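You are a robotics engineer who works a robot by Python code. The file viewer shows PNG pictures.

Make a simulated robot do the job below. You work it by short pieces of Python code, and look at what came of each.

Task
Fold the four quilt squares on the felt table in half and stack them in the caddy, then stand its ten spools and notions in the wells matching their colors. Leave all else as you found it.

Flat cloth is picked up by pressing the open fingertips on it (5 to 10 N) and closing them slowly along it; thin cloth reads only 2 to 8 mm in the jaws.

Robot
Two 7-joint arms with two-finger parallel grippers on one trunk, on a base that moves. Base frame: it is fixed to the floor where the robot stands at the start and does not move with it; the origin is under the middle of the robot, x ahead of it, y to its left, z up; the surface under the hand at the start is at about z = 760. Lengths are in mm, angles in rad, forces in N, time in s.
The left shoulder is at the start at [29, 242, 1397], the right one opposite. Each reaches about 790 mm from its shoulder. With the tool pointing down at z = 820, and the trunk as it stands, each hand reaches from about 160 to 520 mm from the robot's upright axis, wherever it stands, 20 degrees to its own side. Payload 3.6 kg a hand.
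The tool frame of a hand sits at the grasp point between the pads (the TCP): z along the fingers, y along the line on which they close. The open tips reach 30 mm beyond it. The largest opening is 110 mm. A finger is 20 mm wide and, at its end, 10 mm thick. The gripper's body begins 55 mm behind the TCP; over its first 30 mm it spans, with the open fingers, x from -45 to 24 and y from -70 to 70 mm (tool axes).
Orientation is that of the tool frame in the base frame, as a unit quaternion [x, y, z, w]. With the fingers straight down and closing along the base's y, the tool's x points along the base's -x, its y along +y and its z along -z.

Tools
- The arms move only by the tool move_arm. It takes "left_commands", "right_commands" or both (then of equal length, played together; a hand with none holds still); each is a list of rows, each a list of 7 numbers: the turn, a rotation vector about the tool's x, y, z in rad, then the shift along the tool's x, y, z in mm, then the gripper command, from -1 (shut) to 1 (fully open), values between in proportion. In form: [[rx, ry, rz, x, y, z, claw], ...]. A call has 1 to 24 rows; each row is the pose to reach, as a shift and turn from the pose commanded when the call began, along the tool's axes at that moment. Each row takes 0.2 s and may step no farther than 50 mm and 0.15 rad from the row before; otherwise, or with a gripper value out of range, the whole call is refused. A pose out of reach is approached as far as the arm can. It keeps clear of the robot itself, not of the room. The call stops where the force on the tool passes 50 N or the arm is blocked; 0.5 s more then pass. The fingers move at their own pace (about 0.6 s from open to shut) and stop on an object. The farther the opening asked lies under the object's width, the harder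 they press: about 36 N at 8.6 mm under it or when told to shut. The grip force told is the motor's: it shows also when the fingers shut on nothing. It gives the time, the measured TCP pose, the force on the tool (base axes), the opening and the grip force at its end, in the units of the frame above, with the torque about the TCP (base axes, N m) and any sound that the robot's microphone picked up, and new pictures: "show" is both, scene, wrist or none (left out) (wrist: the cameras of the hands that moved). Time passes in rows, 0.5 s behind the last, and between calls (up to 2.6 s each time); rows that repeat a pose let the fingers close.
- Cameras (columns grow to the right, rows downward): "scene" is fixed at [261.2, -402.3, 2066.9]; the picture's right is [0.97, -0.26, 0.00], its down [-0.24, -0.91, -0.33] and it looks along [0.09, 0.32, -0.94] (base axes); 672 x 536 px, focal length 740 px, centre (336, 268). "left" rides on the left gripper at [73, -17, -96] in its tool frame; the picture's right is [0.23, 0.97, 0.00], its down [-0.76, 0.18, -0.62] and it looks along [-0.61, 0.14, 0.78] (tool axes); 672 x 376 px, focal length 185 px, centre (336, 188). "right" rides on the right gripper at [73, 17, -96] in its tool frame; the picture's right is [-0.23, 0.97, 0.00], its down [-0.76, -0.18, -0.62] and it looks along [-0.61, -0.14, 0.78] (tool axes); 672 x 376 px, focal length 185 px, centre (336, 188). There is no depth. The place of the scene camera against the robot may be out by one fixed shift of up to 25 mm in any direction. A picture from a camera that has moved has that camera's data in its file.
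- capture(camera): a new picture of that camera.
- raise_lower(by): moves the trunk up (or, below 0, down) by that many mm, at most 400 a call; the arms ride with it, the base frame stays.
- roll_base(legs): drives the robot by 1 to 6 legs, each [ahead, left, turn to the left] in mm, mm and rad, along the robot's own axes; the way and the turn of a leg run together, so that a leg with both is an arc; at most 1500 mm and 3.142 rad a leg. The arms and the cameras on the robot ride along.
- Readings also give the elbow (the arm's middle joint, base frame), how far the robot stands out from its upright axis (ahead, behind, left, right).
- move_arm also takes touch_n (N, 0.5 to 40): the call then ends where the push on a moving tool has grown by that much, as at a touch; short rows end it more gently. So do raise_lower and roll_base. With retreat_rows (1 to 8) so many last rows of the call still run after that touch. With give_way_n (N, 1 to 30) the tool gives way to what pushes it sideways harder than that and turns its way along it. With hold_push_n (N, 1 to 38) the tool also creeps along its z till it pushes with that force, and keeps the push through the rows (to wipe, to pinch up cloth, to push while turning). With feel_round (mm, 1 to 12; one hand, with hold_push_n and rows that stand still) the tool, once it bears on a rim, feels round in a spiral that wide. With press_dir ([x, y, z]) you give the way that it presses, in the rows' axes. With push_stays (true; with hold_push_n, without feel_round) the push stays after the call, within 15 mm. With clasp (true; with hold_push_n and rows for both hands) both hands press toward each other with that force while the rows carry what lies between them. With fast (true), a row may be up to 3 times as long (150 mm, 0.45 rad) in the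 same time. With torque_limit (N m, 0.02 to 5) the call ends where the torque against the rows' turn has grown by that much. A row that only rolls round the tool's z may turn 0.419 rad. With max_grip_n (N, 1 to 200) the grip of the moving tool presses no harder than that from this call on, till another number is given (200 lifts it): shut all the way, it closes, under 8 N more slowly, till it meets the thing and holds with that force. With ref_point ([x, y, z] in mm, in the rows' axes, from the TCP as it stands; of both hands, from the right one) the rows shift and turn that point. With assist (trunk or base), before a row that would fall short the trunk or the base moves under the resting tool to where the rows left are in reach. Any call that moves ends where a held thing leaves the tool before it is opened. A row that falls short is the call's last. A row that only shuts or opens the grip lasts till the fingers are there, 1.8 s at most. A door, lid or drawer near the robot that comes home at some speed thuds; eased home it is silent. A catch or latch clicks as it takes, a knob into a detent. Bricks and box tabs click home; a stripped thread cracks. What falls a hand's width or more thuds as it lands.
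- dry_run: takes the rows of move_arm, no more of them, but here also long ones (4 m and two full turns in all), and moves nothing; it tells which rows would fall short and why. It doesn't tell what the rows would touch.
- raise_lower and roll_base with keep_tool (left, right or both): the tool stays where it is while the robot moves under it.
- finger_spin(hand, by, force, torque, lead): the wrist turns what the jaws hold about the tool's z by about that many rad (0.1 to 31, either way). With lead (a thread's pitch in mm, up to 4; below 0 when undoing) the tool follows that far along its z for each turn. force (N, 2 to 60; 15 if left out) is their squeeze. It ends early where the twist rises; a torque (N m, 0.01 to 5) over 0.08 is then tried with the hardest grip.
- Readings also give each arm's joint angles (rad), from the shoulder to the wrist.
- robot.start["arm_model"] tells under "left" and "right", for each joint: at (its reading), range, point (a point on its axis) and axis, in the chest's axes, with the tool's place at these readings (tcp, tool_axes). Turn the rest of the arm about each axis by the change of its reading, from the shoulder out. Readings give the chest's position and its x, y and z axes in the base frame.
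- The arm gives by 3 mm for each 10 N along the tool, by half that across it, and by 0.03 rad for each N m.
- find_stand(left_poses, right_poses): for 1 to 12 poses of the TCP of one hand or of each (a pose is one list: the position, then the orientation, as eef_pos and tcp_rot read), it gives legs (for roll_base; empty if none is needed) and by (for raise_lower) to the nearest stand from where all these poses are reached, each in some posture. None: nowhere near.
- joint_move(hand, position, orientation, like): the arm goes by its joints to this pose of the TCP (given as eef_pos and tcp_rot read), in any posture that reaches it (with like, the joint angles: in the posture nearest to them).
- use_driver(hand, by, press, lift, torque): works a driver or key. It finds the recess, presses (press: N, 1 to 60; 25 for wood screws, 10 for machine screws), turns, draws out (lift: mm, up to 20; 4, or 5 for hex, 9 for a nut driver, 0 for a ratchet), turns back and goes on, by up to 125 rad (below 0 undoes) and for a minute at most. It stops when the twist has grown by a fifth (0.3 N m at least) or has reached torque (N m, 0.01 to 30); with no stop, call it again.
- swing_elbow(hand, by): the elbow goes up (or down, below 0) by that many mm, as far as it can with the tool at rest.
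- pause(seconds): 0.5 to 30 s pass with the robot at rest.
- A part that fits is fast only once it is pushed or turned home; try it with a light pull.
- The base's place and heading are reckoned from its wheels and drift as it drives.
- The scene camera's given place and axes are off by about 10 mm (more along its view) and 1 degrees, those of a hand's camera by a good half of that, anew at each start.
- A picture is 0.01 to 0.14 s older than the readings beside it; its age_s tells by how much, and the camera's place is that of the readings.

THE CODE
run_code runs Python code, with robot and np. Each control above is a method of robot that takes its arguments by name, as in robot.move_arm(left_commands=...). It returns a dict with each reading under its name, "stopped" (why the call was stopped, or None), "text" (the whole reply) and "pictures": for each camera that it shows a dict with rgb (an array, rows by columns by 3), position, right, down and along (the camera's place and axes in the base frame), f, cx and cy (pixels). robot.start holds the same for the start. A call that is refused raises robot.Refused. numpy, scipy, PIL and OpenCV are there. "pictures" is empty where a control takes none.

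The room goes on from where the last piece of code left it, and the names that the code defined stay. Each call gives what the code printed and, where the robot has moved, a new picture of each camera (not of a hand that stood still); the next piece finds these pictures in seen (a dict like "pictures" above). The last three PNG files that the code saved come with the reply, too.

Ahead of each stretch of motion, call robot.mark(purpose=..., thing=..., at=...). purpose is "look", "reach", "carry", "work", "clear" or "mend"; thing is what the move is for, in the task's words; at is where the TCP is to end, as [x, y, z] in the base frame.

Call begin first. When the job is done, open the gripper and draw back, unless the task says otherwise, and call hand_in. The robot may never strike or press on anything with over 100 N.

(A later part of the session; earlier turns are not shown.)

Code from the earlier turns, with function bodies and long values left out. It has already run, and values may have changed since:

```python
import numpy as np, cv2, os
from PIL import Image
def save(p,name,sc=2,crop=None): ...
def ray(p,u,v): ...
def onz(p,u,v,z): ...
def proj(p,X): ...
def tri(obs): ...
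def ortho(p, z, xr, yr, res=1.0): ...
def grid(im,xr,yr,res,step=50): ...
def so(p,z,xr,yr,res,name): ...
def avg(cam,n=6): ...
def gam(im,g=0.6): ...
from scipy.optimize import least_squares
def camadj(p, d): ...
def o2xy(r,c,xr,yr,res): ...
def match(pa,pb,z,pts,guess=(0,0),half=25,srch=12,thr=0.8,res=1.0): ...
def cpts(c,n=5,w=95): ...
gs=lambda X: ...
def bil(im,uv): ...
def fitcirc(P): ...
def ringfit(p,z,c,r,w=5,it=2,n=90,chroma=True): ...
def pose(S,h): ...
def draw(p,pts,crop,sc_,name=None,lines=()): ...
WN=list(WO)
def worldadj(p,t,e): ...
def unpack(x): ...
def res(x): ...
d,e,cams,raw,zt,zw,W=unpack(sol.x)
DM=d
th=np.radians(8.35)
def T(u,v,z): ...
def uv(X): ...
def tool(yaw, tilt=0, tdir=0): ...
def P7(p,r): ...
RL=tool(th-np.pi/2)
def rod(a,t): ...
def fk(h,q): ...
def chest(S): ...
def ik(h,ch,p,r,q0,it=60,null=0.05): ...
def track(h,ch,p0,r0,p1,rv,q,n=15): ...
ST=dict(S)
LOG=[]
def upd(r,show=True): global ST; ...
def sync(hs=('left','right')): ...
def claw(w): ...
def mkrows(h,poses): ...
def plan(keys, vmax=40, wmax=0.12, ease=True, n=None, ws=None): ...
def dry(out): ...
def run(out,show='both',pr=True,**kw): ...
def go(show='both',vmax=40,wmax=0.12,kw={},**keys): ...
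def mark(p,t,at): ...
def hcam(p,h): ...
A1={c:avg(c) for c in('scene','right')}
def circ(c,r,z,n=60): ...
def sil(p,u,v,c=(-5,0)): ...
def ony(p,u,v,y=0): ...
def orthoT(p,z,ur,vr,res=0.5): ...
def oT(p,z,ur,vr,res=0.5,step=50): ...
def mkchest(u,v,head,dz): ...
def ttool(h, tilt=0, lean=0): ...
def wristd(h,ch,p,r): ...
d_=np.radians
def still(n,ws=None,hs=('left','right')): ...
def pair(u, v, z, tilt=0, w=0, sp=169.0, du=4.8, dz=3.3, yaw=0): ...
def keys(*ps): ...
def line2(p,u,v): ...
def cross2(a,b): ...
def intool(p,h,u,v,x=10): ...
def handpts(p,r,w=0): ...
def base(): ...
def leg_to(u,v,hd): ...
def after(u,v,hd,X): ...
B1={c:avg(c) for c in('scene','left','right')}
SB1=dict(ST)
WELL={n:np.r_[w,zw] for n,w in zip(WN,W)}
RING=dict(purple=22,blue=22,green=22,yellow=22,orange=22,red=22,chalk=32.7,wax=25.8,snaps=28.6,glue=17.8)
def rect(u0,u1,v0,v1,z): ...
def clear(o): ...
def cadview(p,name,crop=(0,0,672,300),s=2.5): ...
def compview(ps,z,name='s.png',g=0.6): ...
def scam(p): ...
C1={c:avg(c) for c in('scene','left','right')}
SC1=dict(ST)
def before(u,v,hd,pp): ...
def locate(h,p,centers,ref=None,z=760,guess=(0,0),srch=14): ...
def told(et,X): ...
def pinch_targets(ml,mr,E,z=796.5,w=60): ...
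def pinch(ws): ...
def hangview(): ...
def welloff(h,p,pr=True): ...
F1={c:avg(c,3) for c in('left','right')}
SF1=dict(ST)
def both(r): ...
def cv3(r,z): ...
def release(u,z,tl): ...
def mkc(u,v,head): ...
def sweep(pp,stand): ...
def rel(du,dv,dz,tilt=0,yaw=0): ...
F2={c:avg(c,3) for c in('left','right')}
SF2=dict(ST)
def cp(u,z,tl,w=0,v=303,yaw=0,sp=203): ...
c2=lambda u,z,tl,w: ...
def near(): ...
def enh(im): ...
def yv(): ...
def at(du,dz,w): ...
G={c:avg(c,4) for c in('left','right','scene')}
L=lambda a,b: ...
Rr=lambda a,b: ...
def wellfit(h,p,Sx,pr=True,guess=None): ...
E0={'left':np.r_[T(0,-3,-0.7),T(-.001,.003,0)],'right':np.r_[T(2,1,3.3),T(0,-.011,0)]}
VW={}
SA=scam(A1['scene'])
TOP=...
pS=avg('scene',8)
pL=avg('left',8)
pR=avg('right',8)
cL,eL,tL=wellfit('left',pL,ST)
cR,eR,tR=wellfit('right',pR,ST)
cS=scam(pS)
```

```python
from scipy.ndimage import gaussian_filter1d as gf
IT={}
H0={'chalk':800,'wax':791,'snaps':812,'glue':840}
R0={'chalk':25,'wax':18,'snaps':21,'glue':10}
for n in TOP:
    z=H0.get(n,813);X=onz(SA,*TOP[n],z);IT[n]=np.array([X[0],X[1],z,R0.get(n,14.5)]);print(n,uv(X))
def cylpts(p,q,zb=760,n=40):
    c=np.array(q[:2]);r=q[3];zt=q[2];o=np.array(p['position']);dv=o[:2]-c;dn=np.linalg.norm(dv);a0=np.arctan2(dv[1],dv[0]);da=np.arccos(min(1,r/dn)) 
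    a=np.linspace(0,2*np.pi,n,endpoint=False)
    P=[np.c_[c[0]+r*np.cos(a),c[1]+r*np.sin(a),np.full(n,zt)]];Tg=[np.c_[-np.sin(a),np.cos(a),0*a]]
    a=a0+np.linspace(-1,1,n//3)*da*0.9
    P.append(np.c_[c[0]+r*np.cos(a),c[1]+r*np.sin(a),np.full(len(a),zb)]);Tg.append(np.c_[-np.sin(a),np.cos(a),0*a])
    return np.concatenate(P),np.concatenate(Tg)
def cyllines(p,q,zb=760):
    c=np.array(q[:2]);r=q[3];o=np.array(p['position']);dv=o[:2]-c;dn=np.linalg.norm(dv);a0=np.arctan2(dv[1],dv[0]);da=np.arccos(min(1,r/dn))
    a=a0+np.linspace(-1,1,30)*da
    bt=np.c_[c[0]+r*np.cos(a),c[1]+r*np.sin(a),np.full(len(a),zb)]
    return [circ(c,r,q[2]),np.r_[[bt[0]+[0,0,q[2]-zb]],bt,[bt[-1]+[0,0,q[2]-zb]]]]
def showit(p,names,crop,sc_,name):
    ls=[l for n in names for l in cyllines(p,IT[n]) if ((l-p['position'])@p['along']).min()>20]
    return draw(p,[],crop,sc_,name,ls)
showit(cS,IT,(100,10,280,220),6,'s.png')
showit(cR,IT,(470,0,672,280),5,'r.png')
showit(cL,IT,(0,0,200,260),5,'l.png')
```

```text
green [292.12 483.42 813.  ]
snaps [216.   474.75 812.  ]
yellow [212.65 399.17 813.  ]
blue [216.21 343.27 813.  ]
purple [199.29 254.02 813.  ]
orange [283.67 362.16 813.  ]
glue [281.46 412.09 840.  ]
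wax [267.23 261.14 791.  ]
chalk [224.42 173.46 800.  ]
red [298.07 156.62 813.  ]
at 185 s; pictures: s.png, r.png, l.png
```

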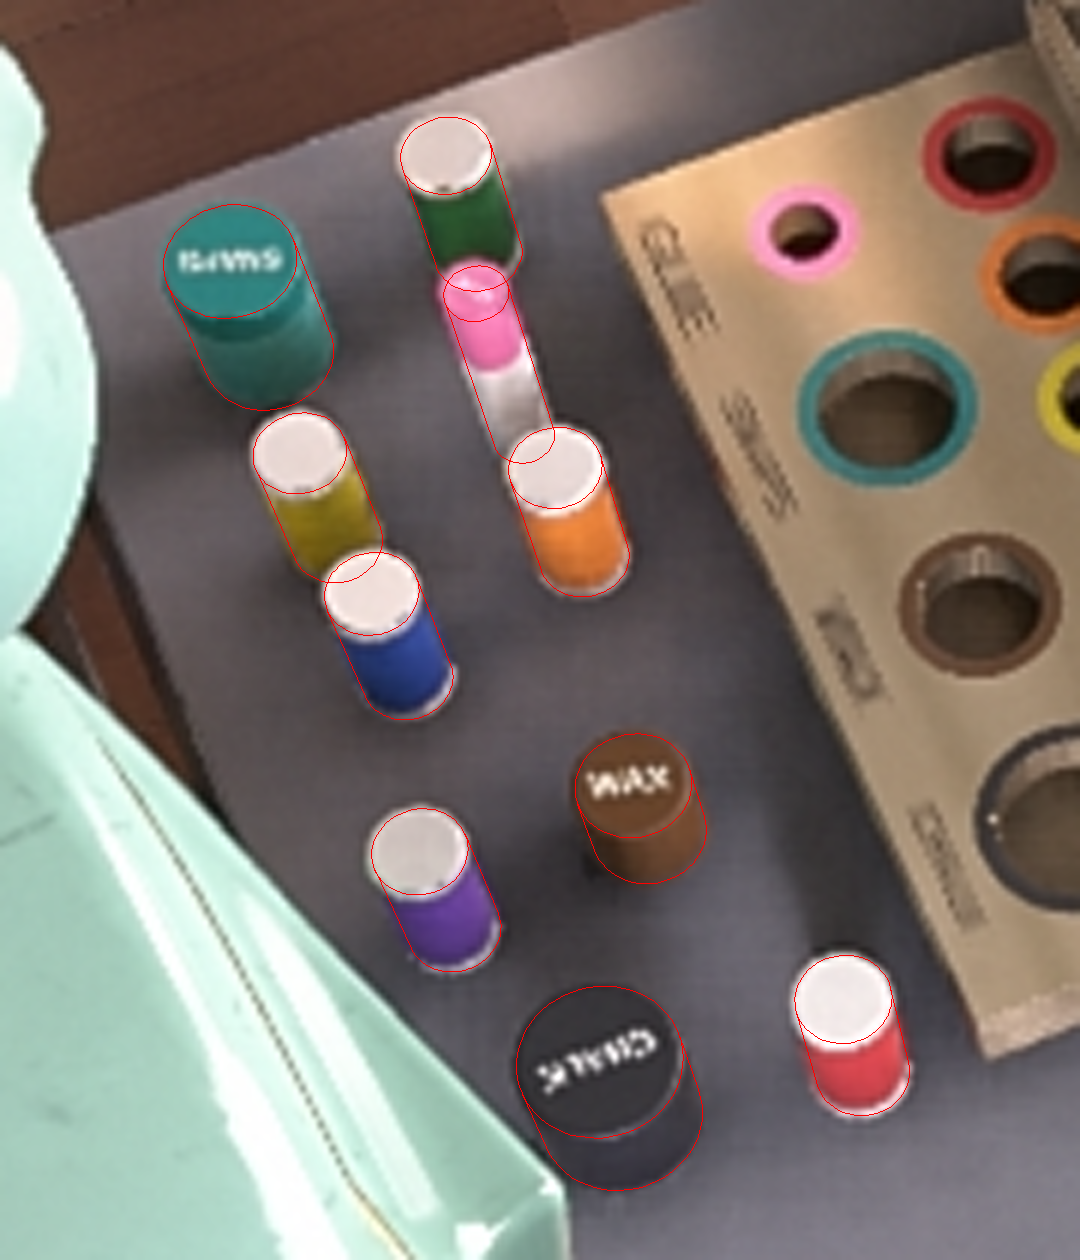

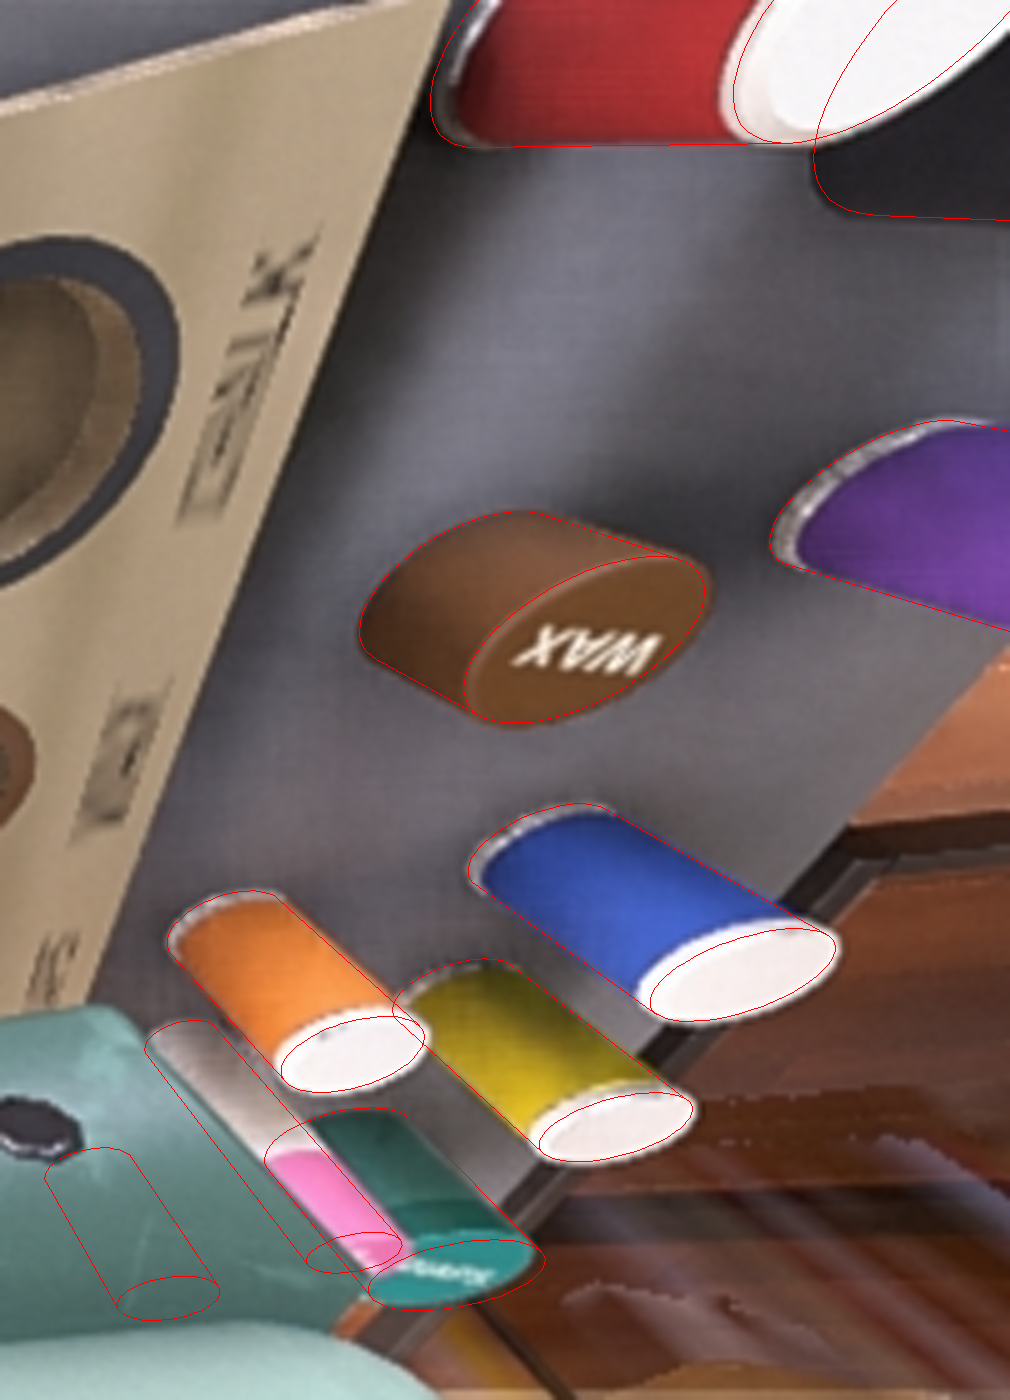

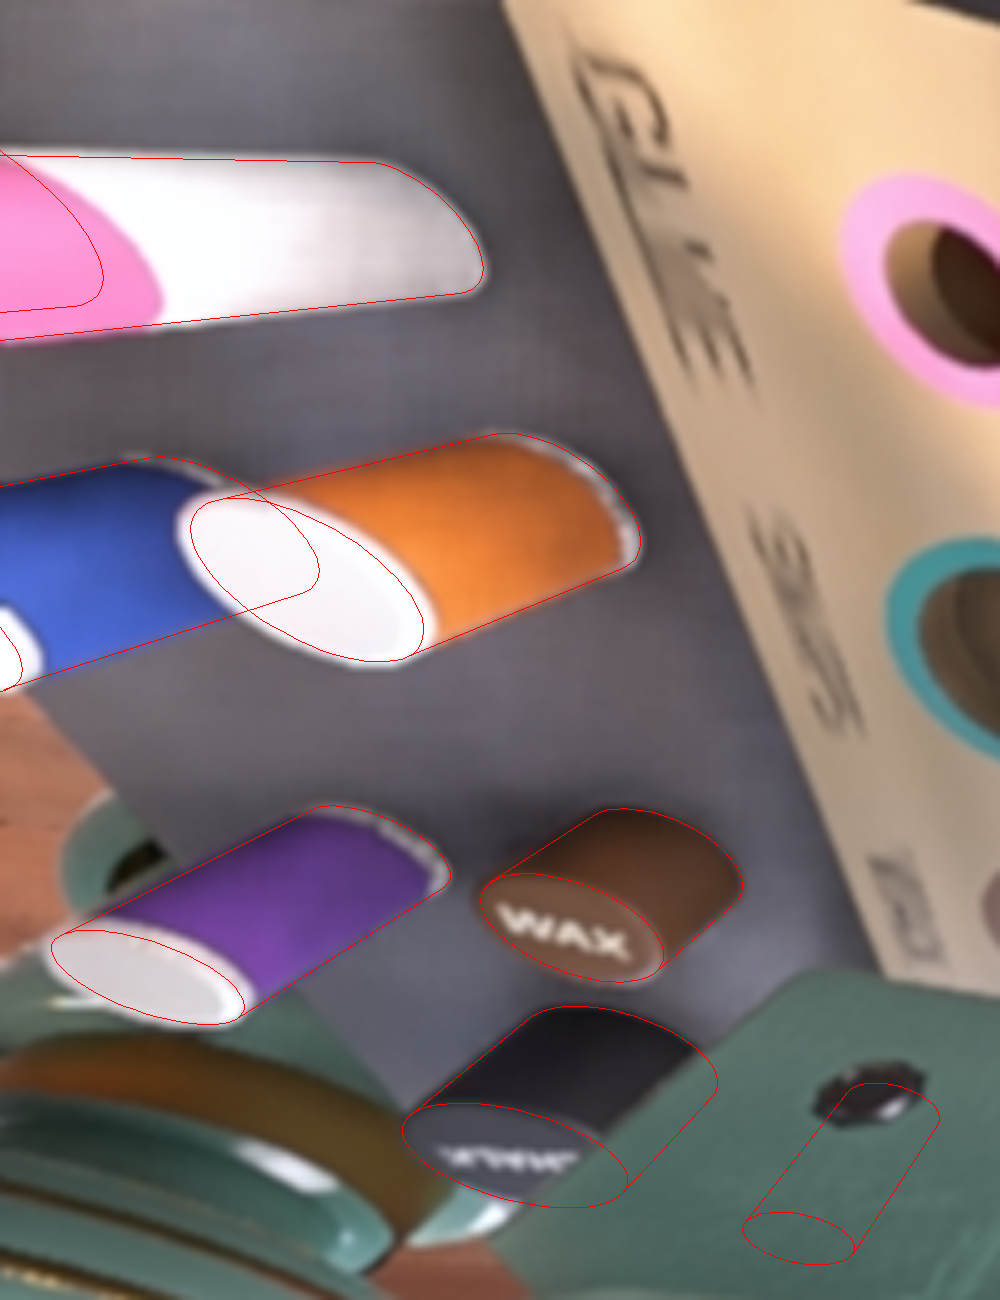

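```python
HOLE={n:RING[n]-6.2 for n in WN}
# well depth: gradient along the floor's far edge for trial floor heights
def floorz(c,n):
    o=np.array(c['position']);dv=WELL[n][:2]-o[:2];a0=np.arctan2(dv[1],dv[0]);a=a0+np.linspace(-.7,.7,21);zs=np.arange(760,784,0.25)
    P=np.stack([np.c_[WELL[n][0]+HOLE[n]*np.cos(a),WELL[n][1]+HOLE[n]*np.sin(a),np.full(21,z)] for z in zs])
    I=bil(c['rgb'],proj(c,P)).mean(1).mean(-1);G=np.abs(gf(I,3,order=1));return zs[G.argmax()],round(float(G.max()),2)
for n,c in [('glue',cL),('snaps',cL),('red',cL),('wax',cL),('chalk',cR),('wax',cR),('blue',cR),('green',cR),('snaps',cS),('wax',cS),('red',cS),('green',cS)]:
    print(n,floorz(c,n))
IT['snaps']=np.r_[onz(SA,*TOP['snaps'],809.5),21.];IT['glue'][2]=846
def ori(psi): return tool(th+d_(psi-180))
print(uv(ori(150).apply([1,0,0])),uv(RL.apply([1,0,0])))
for stand in [(-55,24,20.6),(-45,30,15),(-50,45,12)]:
    ch=mkc(stand[0],stand[1],d_(stand[2]));q=np.array(ST['left_joint angles']);print(stand)
    for n in ['orange','green','red','glue','yellow','blue','purple','wax','chalk','snaps']:
        s=''
        for X in (np.r_[IT[n][:2],822],np.r_[WELL[n][:2],835]):
            q,er,P=ik('left',ch,X,ori(150),q);s+=' | d %.0f er %.1f q %s elb %s'%(wristd('left',ch,X,ori(150)),er,np.round(q,1),np.round(uv(P[3])))
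        print(' ',n,s)
ims=[cv2.resize(VW[k_]['rgb'],None,fx=1,fy=1) for k_ in ['B1l','B1r','F1l','F2l','C1l','C1r']]
Image.fromarray(np.vstack([np.hstack(ims[0:2]),np.hstack(ims[2:4]),np.hstack(ims[4:6])])).save('m.png')
```

```text
glue (np.float64(773.0), 2.29)
snaps (np.float64(782.25), 0.4)
red (np.float64(773.25), 0.43)
wax (np.float64(782.25), 0.25)
chalk (np.float64(774.0), 1.56)
wax (np.float64(773.25), 2.23)
blue (np.float64(773.5), 2.96)
green (np.float64(773.25), 3.01)
snaps (np.float64(774.0), 2.42)
wax (np.float64(773.5), 2.83)
red (np.float64(773.25), 3.31)
green (np.float64(773.5), 2.17)
[-0.87  0.5   0.  ] [-0.  1.  0.]
(-55, 24, 20.6)
  orange  | d 393 er 0.0 q [ 1.4  0.8 -1.6  1.9  1.7 -1.6  0.8] elb [  71.  545. 1082.] | d 552 er 0.0 q [ 1.4  0.3 -1.5  1.   1.9 -1.7  0.3] elb [ 181.  449. 1082.]
  green  | d 443 er 0.0 q [ 1.3  1.  -1.5  1.7  1.8 -1.6  0.3] elb [  26.  566. 1091.] | d 542 er 0.1 q [ 1.4  0.2 -1.5  1.1  1.8 -1.7  0.6] elb [ 202.  410. 1077.]
  red  | d 415 er 0.1 q [ 1.4  0.2 -1.7  1.8  1.7 -1.7  1.3] elb [ 190.  421. 1062.] | d 563 er 0.0 q [ 1.4  0.4 -1.5  0.9  1.8 -1.7  0.2] elb [ 173.  459. 1082.]
  glue  | d 405 er 0.0 q [ 1.3  0.9 -1.6  1.9  1.7 -1.6  0.6] elb [  42.  559. 1083.] | d 502 er 0.0 q [ 1.4  0.6 -1.5  1.4  1.8 -1.7  0.4] elb [ 120.  514. 1082.]
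  yellow  | d 343 er 0.0 q [ 1.3  1.  -1.6  2.1  1.6 -1.6  0.7] elb [  -5.  574. 1089.] | d 544 er 0.0 q [ 1.4  0.3 -1.5  1.1  1.8 -1.7  0.5] elb [ 189.  432. 1076.]
  blue  | d 330 er 0.1 q [ 1.3  0.9 -1.6  2.2  1.6 -1.7  0.9] elb [  34.  559. 1075.] | d 544 er 0.1 q [ 1.4  0.1 -1.5  1.1  1.8 -1.7  0.7] elb [ 212.  381. 1070.]
  purple  | d 310 er 0.2 q [ 1.3  0.7 -1.7  2.3  1.6 -1.8  1.3] elb [  96.  521. 1057.] | d 550 er 0.0 q [ 1.4 -0.  -1.5  1.   1.8 -1.7  0.7] elb [ 222.  346. 1069.]
  wax  | d 370 er 0.0 q [ 1.3  0.6 -1.7  2.   1.7 -1.7  1.1] elb [ 119.  505. 1059.] | d 479 er 0.0 q [ 1.4  0.4 -1.5  1.5  1.8 -1.7  0.8] elb [ 169.  459. 1070.]
  chalk  | d 347 er 0.0 q [ 1.3  0.4 -1.8  2.1  1.6 -1.8  1.5] elb [ 163.  454. 1049.] | d 486 er 0.0 q [ 1.4  0.2 -1.6  1.5  1.8 -1.8  1. ] elb [ 199.  409. 1066.]
  snaps  | d 380 er 0.1 q [ 1.2  1.2 -1.5  2.   1.7 -1.5  0.4] elb [ -38.  582. 1102.] | d 485 er 0.0 q [ 1.4  0.5 -1.5  1.5  1.8 -1.7  0.6] elb [ 140.  493. 1073.]
(-45, 30, 15)
  orange  | d 361 er 0.0 q [ 1.3  1.  -1.6  2.1  1.7 -1.6  0.8] elb [  88.  561. 1088.] | d 518 er 0.0 q [ 1.4  0.5 -1.5  1.3  1.8 -1.7  0.5] elb [ 193.  485. 1086.]
  green  | d 412 er 0.0 q [ 1.3  1.1 -1.5  1.8  1.7 -1.5  0.4] elb [  36.  582. 1105.] | d 508 er 0.1 q [ 1.4  0.4 -1.5  1.3  1.8 -1.7  0.7] elb [ 222.  443. 1077.]
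  red  | d 387 er 0.0 q [ 1.4  0.3 -1.7  1.9  1.7 -1.7  1.4] elb [ 222.  432. 1060.] | d 529 er 0.1 q [ 1.4  0.6 -1.5  1.2  1.9 -1.7  0.3] elb [ 181.  498. 1086.]
  glue  | d 374 er 0.1 q [ 1.3  1.1 -1.6  2.   1.7 -1.6  0.7] elb [  57.  575. 1095.] | d 468 er 0.0 q [ 1.4  0.8 -1.5  1.6  1.8 -1.6  0.5] elb [ 131.  539. 1090.]
  yellow  | d 313 er 0.0 q [ 1.2  1.2 -1.6  2.2  1.6 -1.5  0.8] elb [  12.  587. 1103.] | d 511 er 0.0 q [ 1.4  0.5 -1.5  1.3  1.8 -1.7  0.6] elb [ 205.  466. 1077.]
  blue  | d 300 er 0.0 q [ 1.2  1.1 -1.6  2.3  1.5 -1.6  1. ] elb [  54.  572. 1083.] | d 511 er 0.0 q [ 1.4  0.3 -1.5  1.3  1.8 -1.7  0.8] elb [ 235.  413. 1069.]
  purple  | d 281 er 0.1 q [ 1.3  0.8 -1.7  2.4  1.5 -1.8  1.4] elb [ 124.  530. 1056.] | d 519 er 0.0 q [ 1.4  0.2 -1.5  1.3  1.8 -1.7  0.9] elb [ 249.  379. 1068.]
  wax  | d 339 er 0.0 q [ 1.3  0.7 -1.7  2.1  1.6 -1.7  1.2] elb [ 145.  519. 1063.] | d 446 er 0.0 q [ 1.4  0.5 -1.6  1.7  1.8 -1.7  0.9] elb [ 191.  482. 1074.]
  chalk  | d 321 er 0.0 q [ 1.3  0.5 -1.8  2.2  1.6 -1.8  1.6] elb [ 197.  459. 1048.] | d 454 er 0.0 q [ 1.4  0.3 -1.6  1.6  1.8 -1.7  1.1] elb [ 226.  431. 1069.]
  snaps  | d 352 er 0.1 q [ 1.2  1.3 -1.6  2.1  1.6 -1.4  0.4] elb [ -25.  593. 1122.] | d 451 er 0.0 q [ 1.4  0.7 -1.5  1.6  1.8 -1.7  0.7] elb [ 156.  517. 1078.]
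(-50, 45, 12)
  orange  | d 351 er 0.0 q [ 1.3  1.  -1.6  2.1  1.6 -1.6  0.9] elb [ 102.  573. 1090.] | d 507 er 0.0 q [ 1.4  0.6 -1.5  1.3  1.8 -1.6  0.5] elb [ 200.  501. 1088.]
  green  | d 399 er 0.0 q [ 1.3  1.2 -1.5  1.9  1.7 -1.5  0.4] elb [  45.  597. 1110.] | d 501 er 0.1 q [ 1.4  0.4 -1.5  1.4  1.8 -1.7  0.8] elb [ 231.  456. 1078.]
  red  | d 385 er 0.0 q [ 1.4  0.4 -1.7  2.   1.7 -1.7  1.5] elb [ 236.  435. 1060.] | d 518 er 0.1 q [ 1.4  0.7 -1.5  1.3  1.9 -1.6  0.4] elb [ 186.  516. 1088.]
  glue  | d 362 er 0.1 q [ 1.3  1.1 -1.6  2.   1.6 -1.6  0.7] elb [  69.  588. 1098.] | d 457 er 0.0 q [ 1.4  0.9 -1.5  1.6  1.8 -1.6  0.5] elb [ 139.  554. 1093.]
  yellow  | d 302 er 0.0 q [ 1.2  1.2 -1.6  2.3  1.5 -1.5  0.8] elb [  27.  600. 1106.] | d 502 er 0.0 q [ 1.4  0.5 -1.5  1.4  1.8 -1.7  0.6] elb [ 214.  481. 1078.]
  blue  | d 291 er 0.0 q [ 1.2  1.1 -1.7  2.3  1.5 -1.6  1.1] elb [  71.  583. 1084.] | d 505 er 0.0 q [ 1.4  0.3 -1.5  1.4  1.8 -1.7  0.9] elb [ 245.  424. 1070.]
  purple  | d 277 er 0.0 q [ 1.3  0.8 -1.8  2.4  1.5 -1.8  1.5] elb [ 145.  535. 1054.] | d 514 er 0.0 q [ 1.4  0.2 -1.5  1.3  1.8 -1.7  0.9] elb [ 259.  389. 1068.]
  wax  | d 333 er 0.0 q [ 1.3  0.7 -1.7  2.2  1.6 -1.7  1.3] elb [ 162.  526. 1063.] | d 438 er 0.0 q [ 1.4  0.6 -1.6  1.7  1.8 -1.7  1. ] elb [ 203.  493. 1076.]
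  chalk  | d 319 er 0.0 q [ 1.3  0.4 -1.8  2.2  1.6 -1.8  1.7] elb [ 215.  461. 1048.] | d 449 er 0.0 q [ 1.4  0.4 -1.6  1.7  1.8 -1.7  1.1] elb [ 238.  438. 1070.]
  snaps  | d 338 er 0.1 q [ 1.2  1.4 -1.6  2.1  1.6 -1.4  0.5] elb [ -14.  608. 1128.] | d 441 er 0.0 q [ 1.4  0.7 -1.5  1.7  1.8 -1.7  0.8] elb [ 166.  531. 1080.]
at 185 s; pictures: m.png
```

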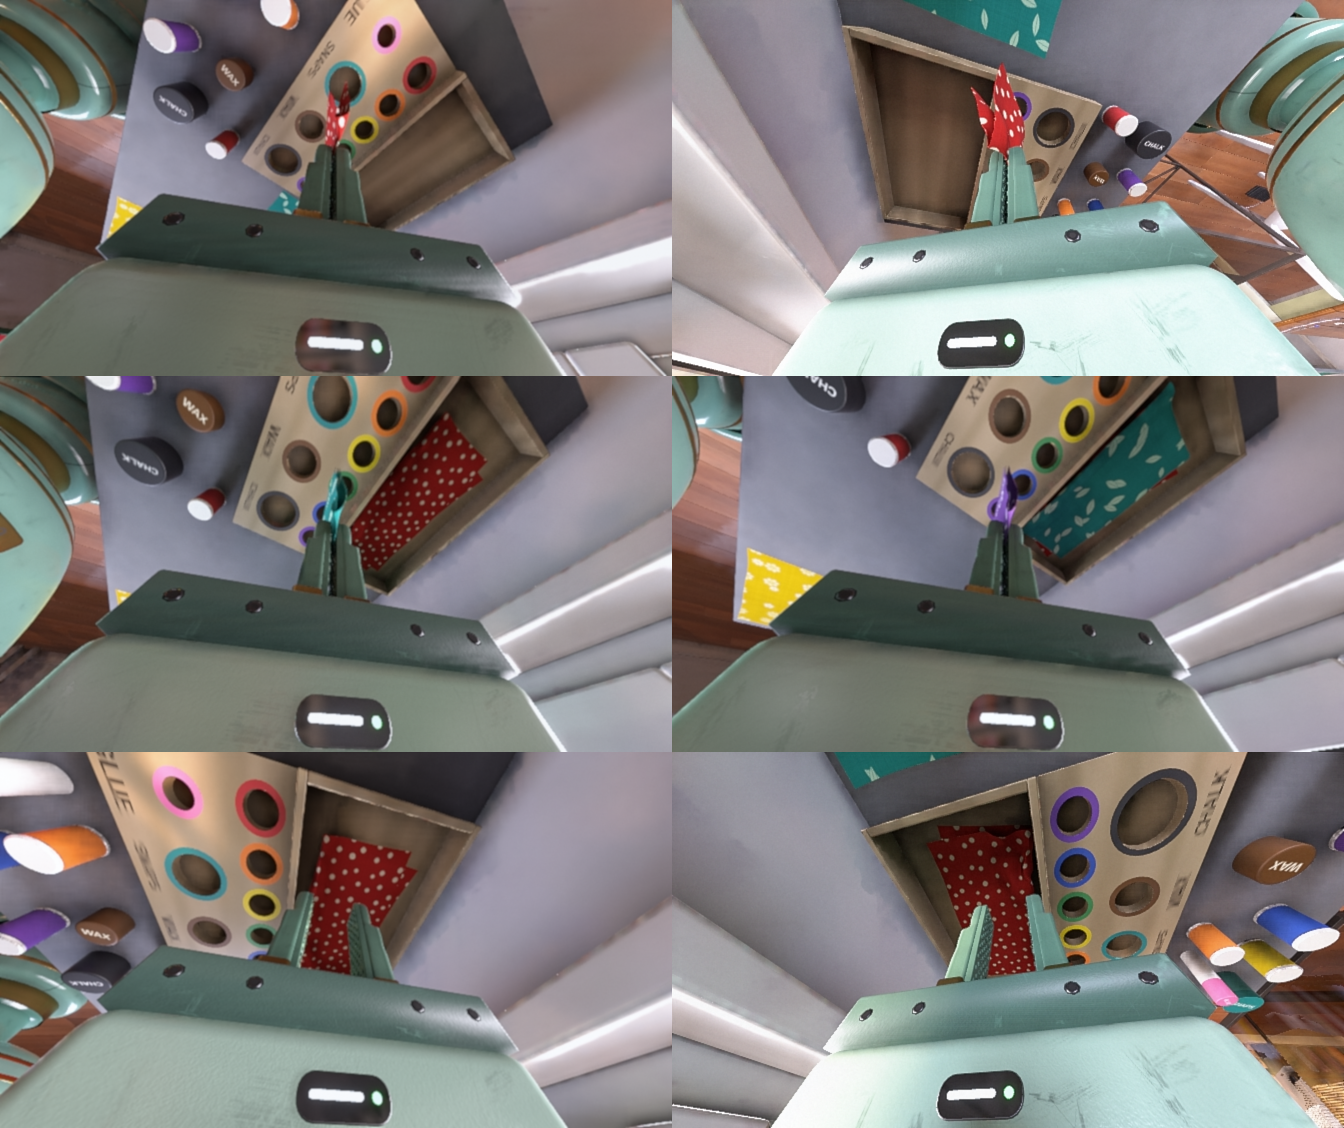

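```python
E_=np.array([uv(l['left_elbow']) for l in LOG if 'left_elbow' in l]);print(np.round(E_[np.argsort(-E_[:,1])[:8]]))
ims=[]
for k_ in ['B1r','C1r','Gr','Hr']:
    ims.append(gam(oT(VW[k_],740,(-350,350),(300,1100),1.5,100),0.7))
Image.fromarray(np.vstack([np.hstack(ims[:2]),np.hstack(ims[2:])])).save('m.png')
# pictures in which the elbow's room is seen
best=[]
for i,l in enumerate(LOG):
    for h,p_ in (l.get('pictures') or {}).items():
        if h=='scene':continue
        pts=np.array([T(u_,v_,z_) for u_ in(-50,50,150) for v_ in(520,600,680) for z_ in(760,900,1050)])
        q=proj(p_,pts);ok=((pts-p_['position'])@np.array(p_['along'])>0)&(q[:,0]>0)&(q[:,0]<672)&(q[:,1]>0)&((q[:,1]<200)|((abs(q[:,0]-336)>260)&(q[:,1]<376)))
        best.append((int(ok.sum()),i,h))
best.sort(reverse=True);print(best[:8])
ims=[]
for _,i,h in best[:4]:
    p_=LOG[i]['pictures'][h];ls=[np.array([T(u_,v_,z_) for z_ in(740,900,1050)]) for u_ in(-50,150) for v_ in(520,680)]
    ims.append(draw(p_,[],(0,0,672,376),1,None,[l for l in ls if ((l-p_['position'])@np.array(p_['along'])).min()>10]))
Image.fromarray(np.vstack([np.hstack(ims[:2]),np.hstack(ims[2:])])).save('n.png')
save(gam(pR['rgb'],0.7),'r.png',6,(520,140,672,376))
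```

```text
[[ 180.  522. 1145.]
 [ 190.  515. 1050.]
 [ 185.  512. 1040.]
 [ 199.  511. 1057.]
 [ 199.  511. 1057.]
 [ 184.  510. 1032.]
 [ 178.  508. 1027.]
 [ 223.  508. 1109.]]
[(6, 60, 'right'), (6, 37, 'right'), (6, 35, 'right'), (6, 25, 'right'), (6, 14, 'right'), (4, 19, 'right'), (2, 33, 'right'), (2, 11, 'right')]
at 185 s; pictures: m.png, n.png, r.png
```

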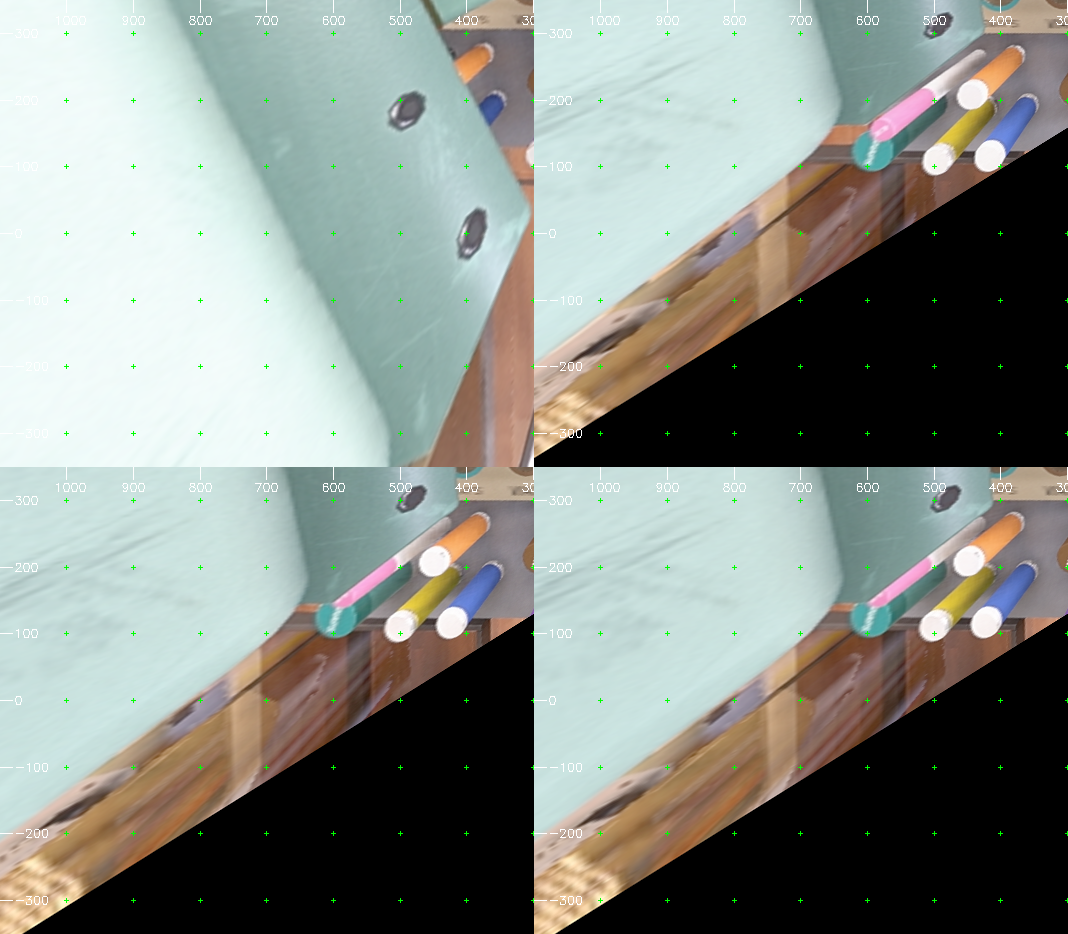

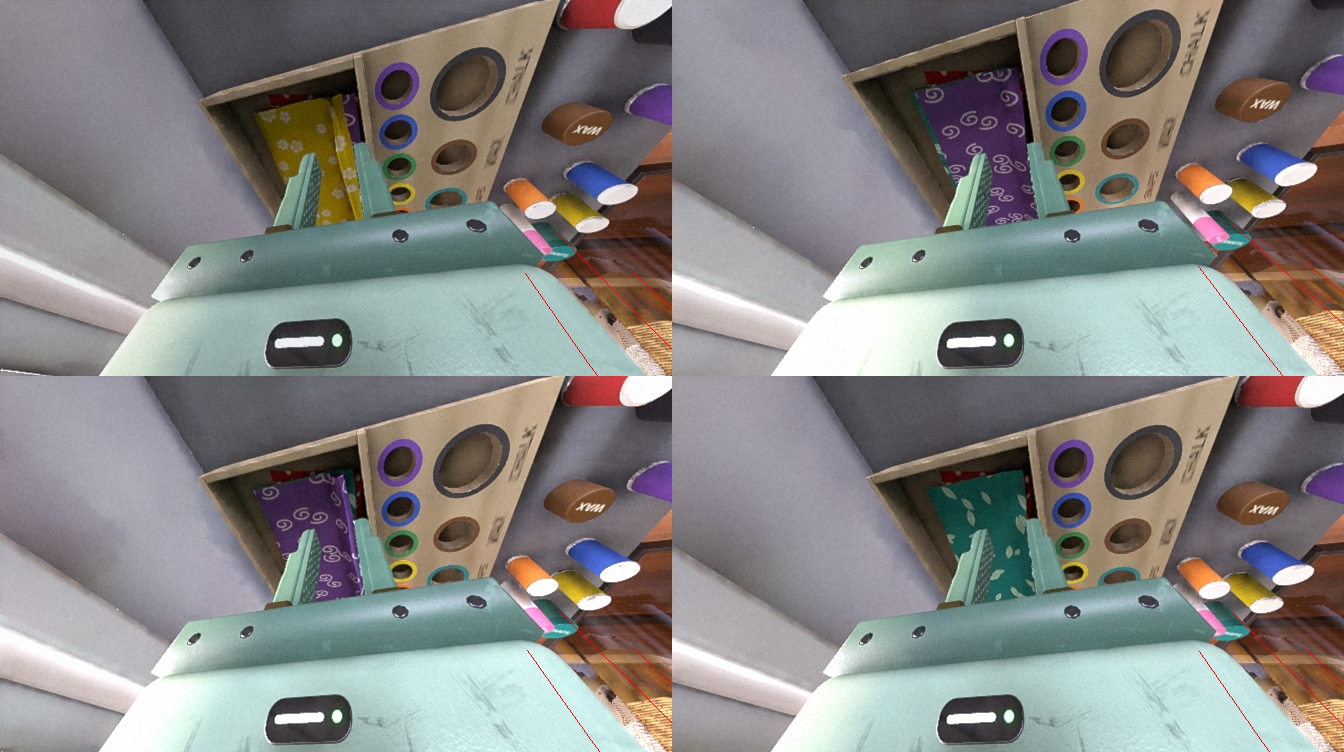

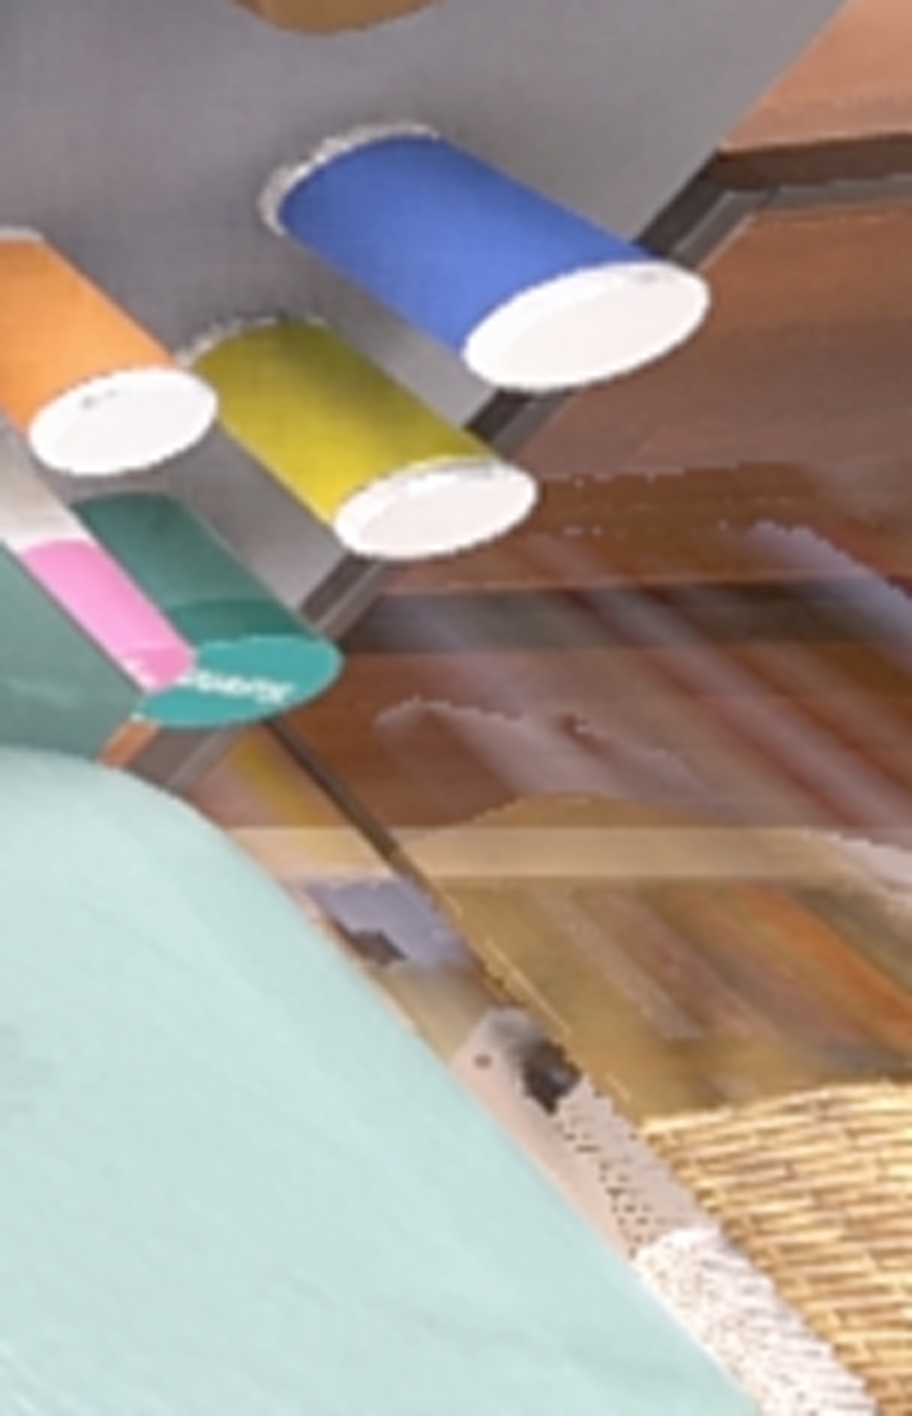

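```python
ST2=(9.2-65*np.cos(d_(20.6)),48.1-65*np.sin(d_(20.6)),d_(20.6));print(ST2)
RP=(T(300,-130,930),ttool('right',0),28.6)
def emu(Xs,psi=150):
    rows={'left':[],'right':[]}
    for X in Xs:
        pp=before(*ST2,{'left':(np.array(X,float),ori(psi),42),'right':RP})
        for h in rows: rows[h].append(pp[h])
    r=robot.dry_run(**{h+'_commands':mkrows(h,rows[h]) for h in rows});print(r['text'][:600])
for grp in (['orange','green','red'],['glue','yellow','blue'],['purple','wax','chalk','snaps']):
    Xs=[]
    for n in grp: Xs+=[np.r_[IT[n][:2],880],np.r_[IT[n][:2],812],np.r_[WELL[n][:2],880],np.r_[WELL[n][:2],825]]
    emu(Xs)
# fingers in the left camera
p=hcam(pL,'left');t,rr=pose(ST,'left');w=ST['left_grip_width']
ls=[[t+rr.apply(q) for q in [(10,s*w/2,-20),(10,s*w/2,30),(-10,s*w/2,30),(-10,s*w/2,-20)]] for s in(-1,1)]+[[t+rr.apply(q) for q in [(10,s*w/2,30),(10,s*(w/2+10),30),(10,s*(w/2+10),10)]] for s in(-1,1)]
draw(p,[],(260,125,420,240),8,'l.png',ls);
```

```text
(np.float64(-51.643869823033256), np.float64(25.230292853694383), np.float64(0.3595378259108319))
right hand would fall short: row 1, 2, 3, 4, 5, 6, 7, 8, 9, 10, 11, 12 (row 1: joint 4 at its end (1 is at the shoulder); short by 55.0 mm and 0.017 rad; the last pose is in reach with the trunk moved by 100.0 mm; with assist the robot looks for a place from which the rows are in reach)
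right hand would fall short: row 1, 2, 3, 4, 5, 6, 7, 8, 9, 10, 11, 12 (row 1: joint 4 at its end (1 is at the shoulder); short by 55.0 mm and 0.017 rad; the last pose is in reach with the trunk moved by 100.0 mm; with assist the robot looks for a place from which the rows are in reach)
right hand would fall short: row 1, 2, 3, 4, 5, 6, 7, 8, 9, 10, 11, 12, 13, 14, 15, 16 (row 1: joint 4 at its end (1 is at the shoulder); short by 55.0 mm and 0.017 rad; the last pose is in reach with the trunk moved by 100.0 mm; with assist the robot looks for a place from which the rows are in reach)
at 185 s; pictures: scene, l.png
```

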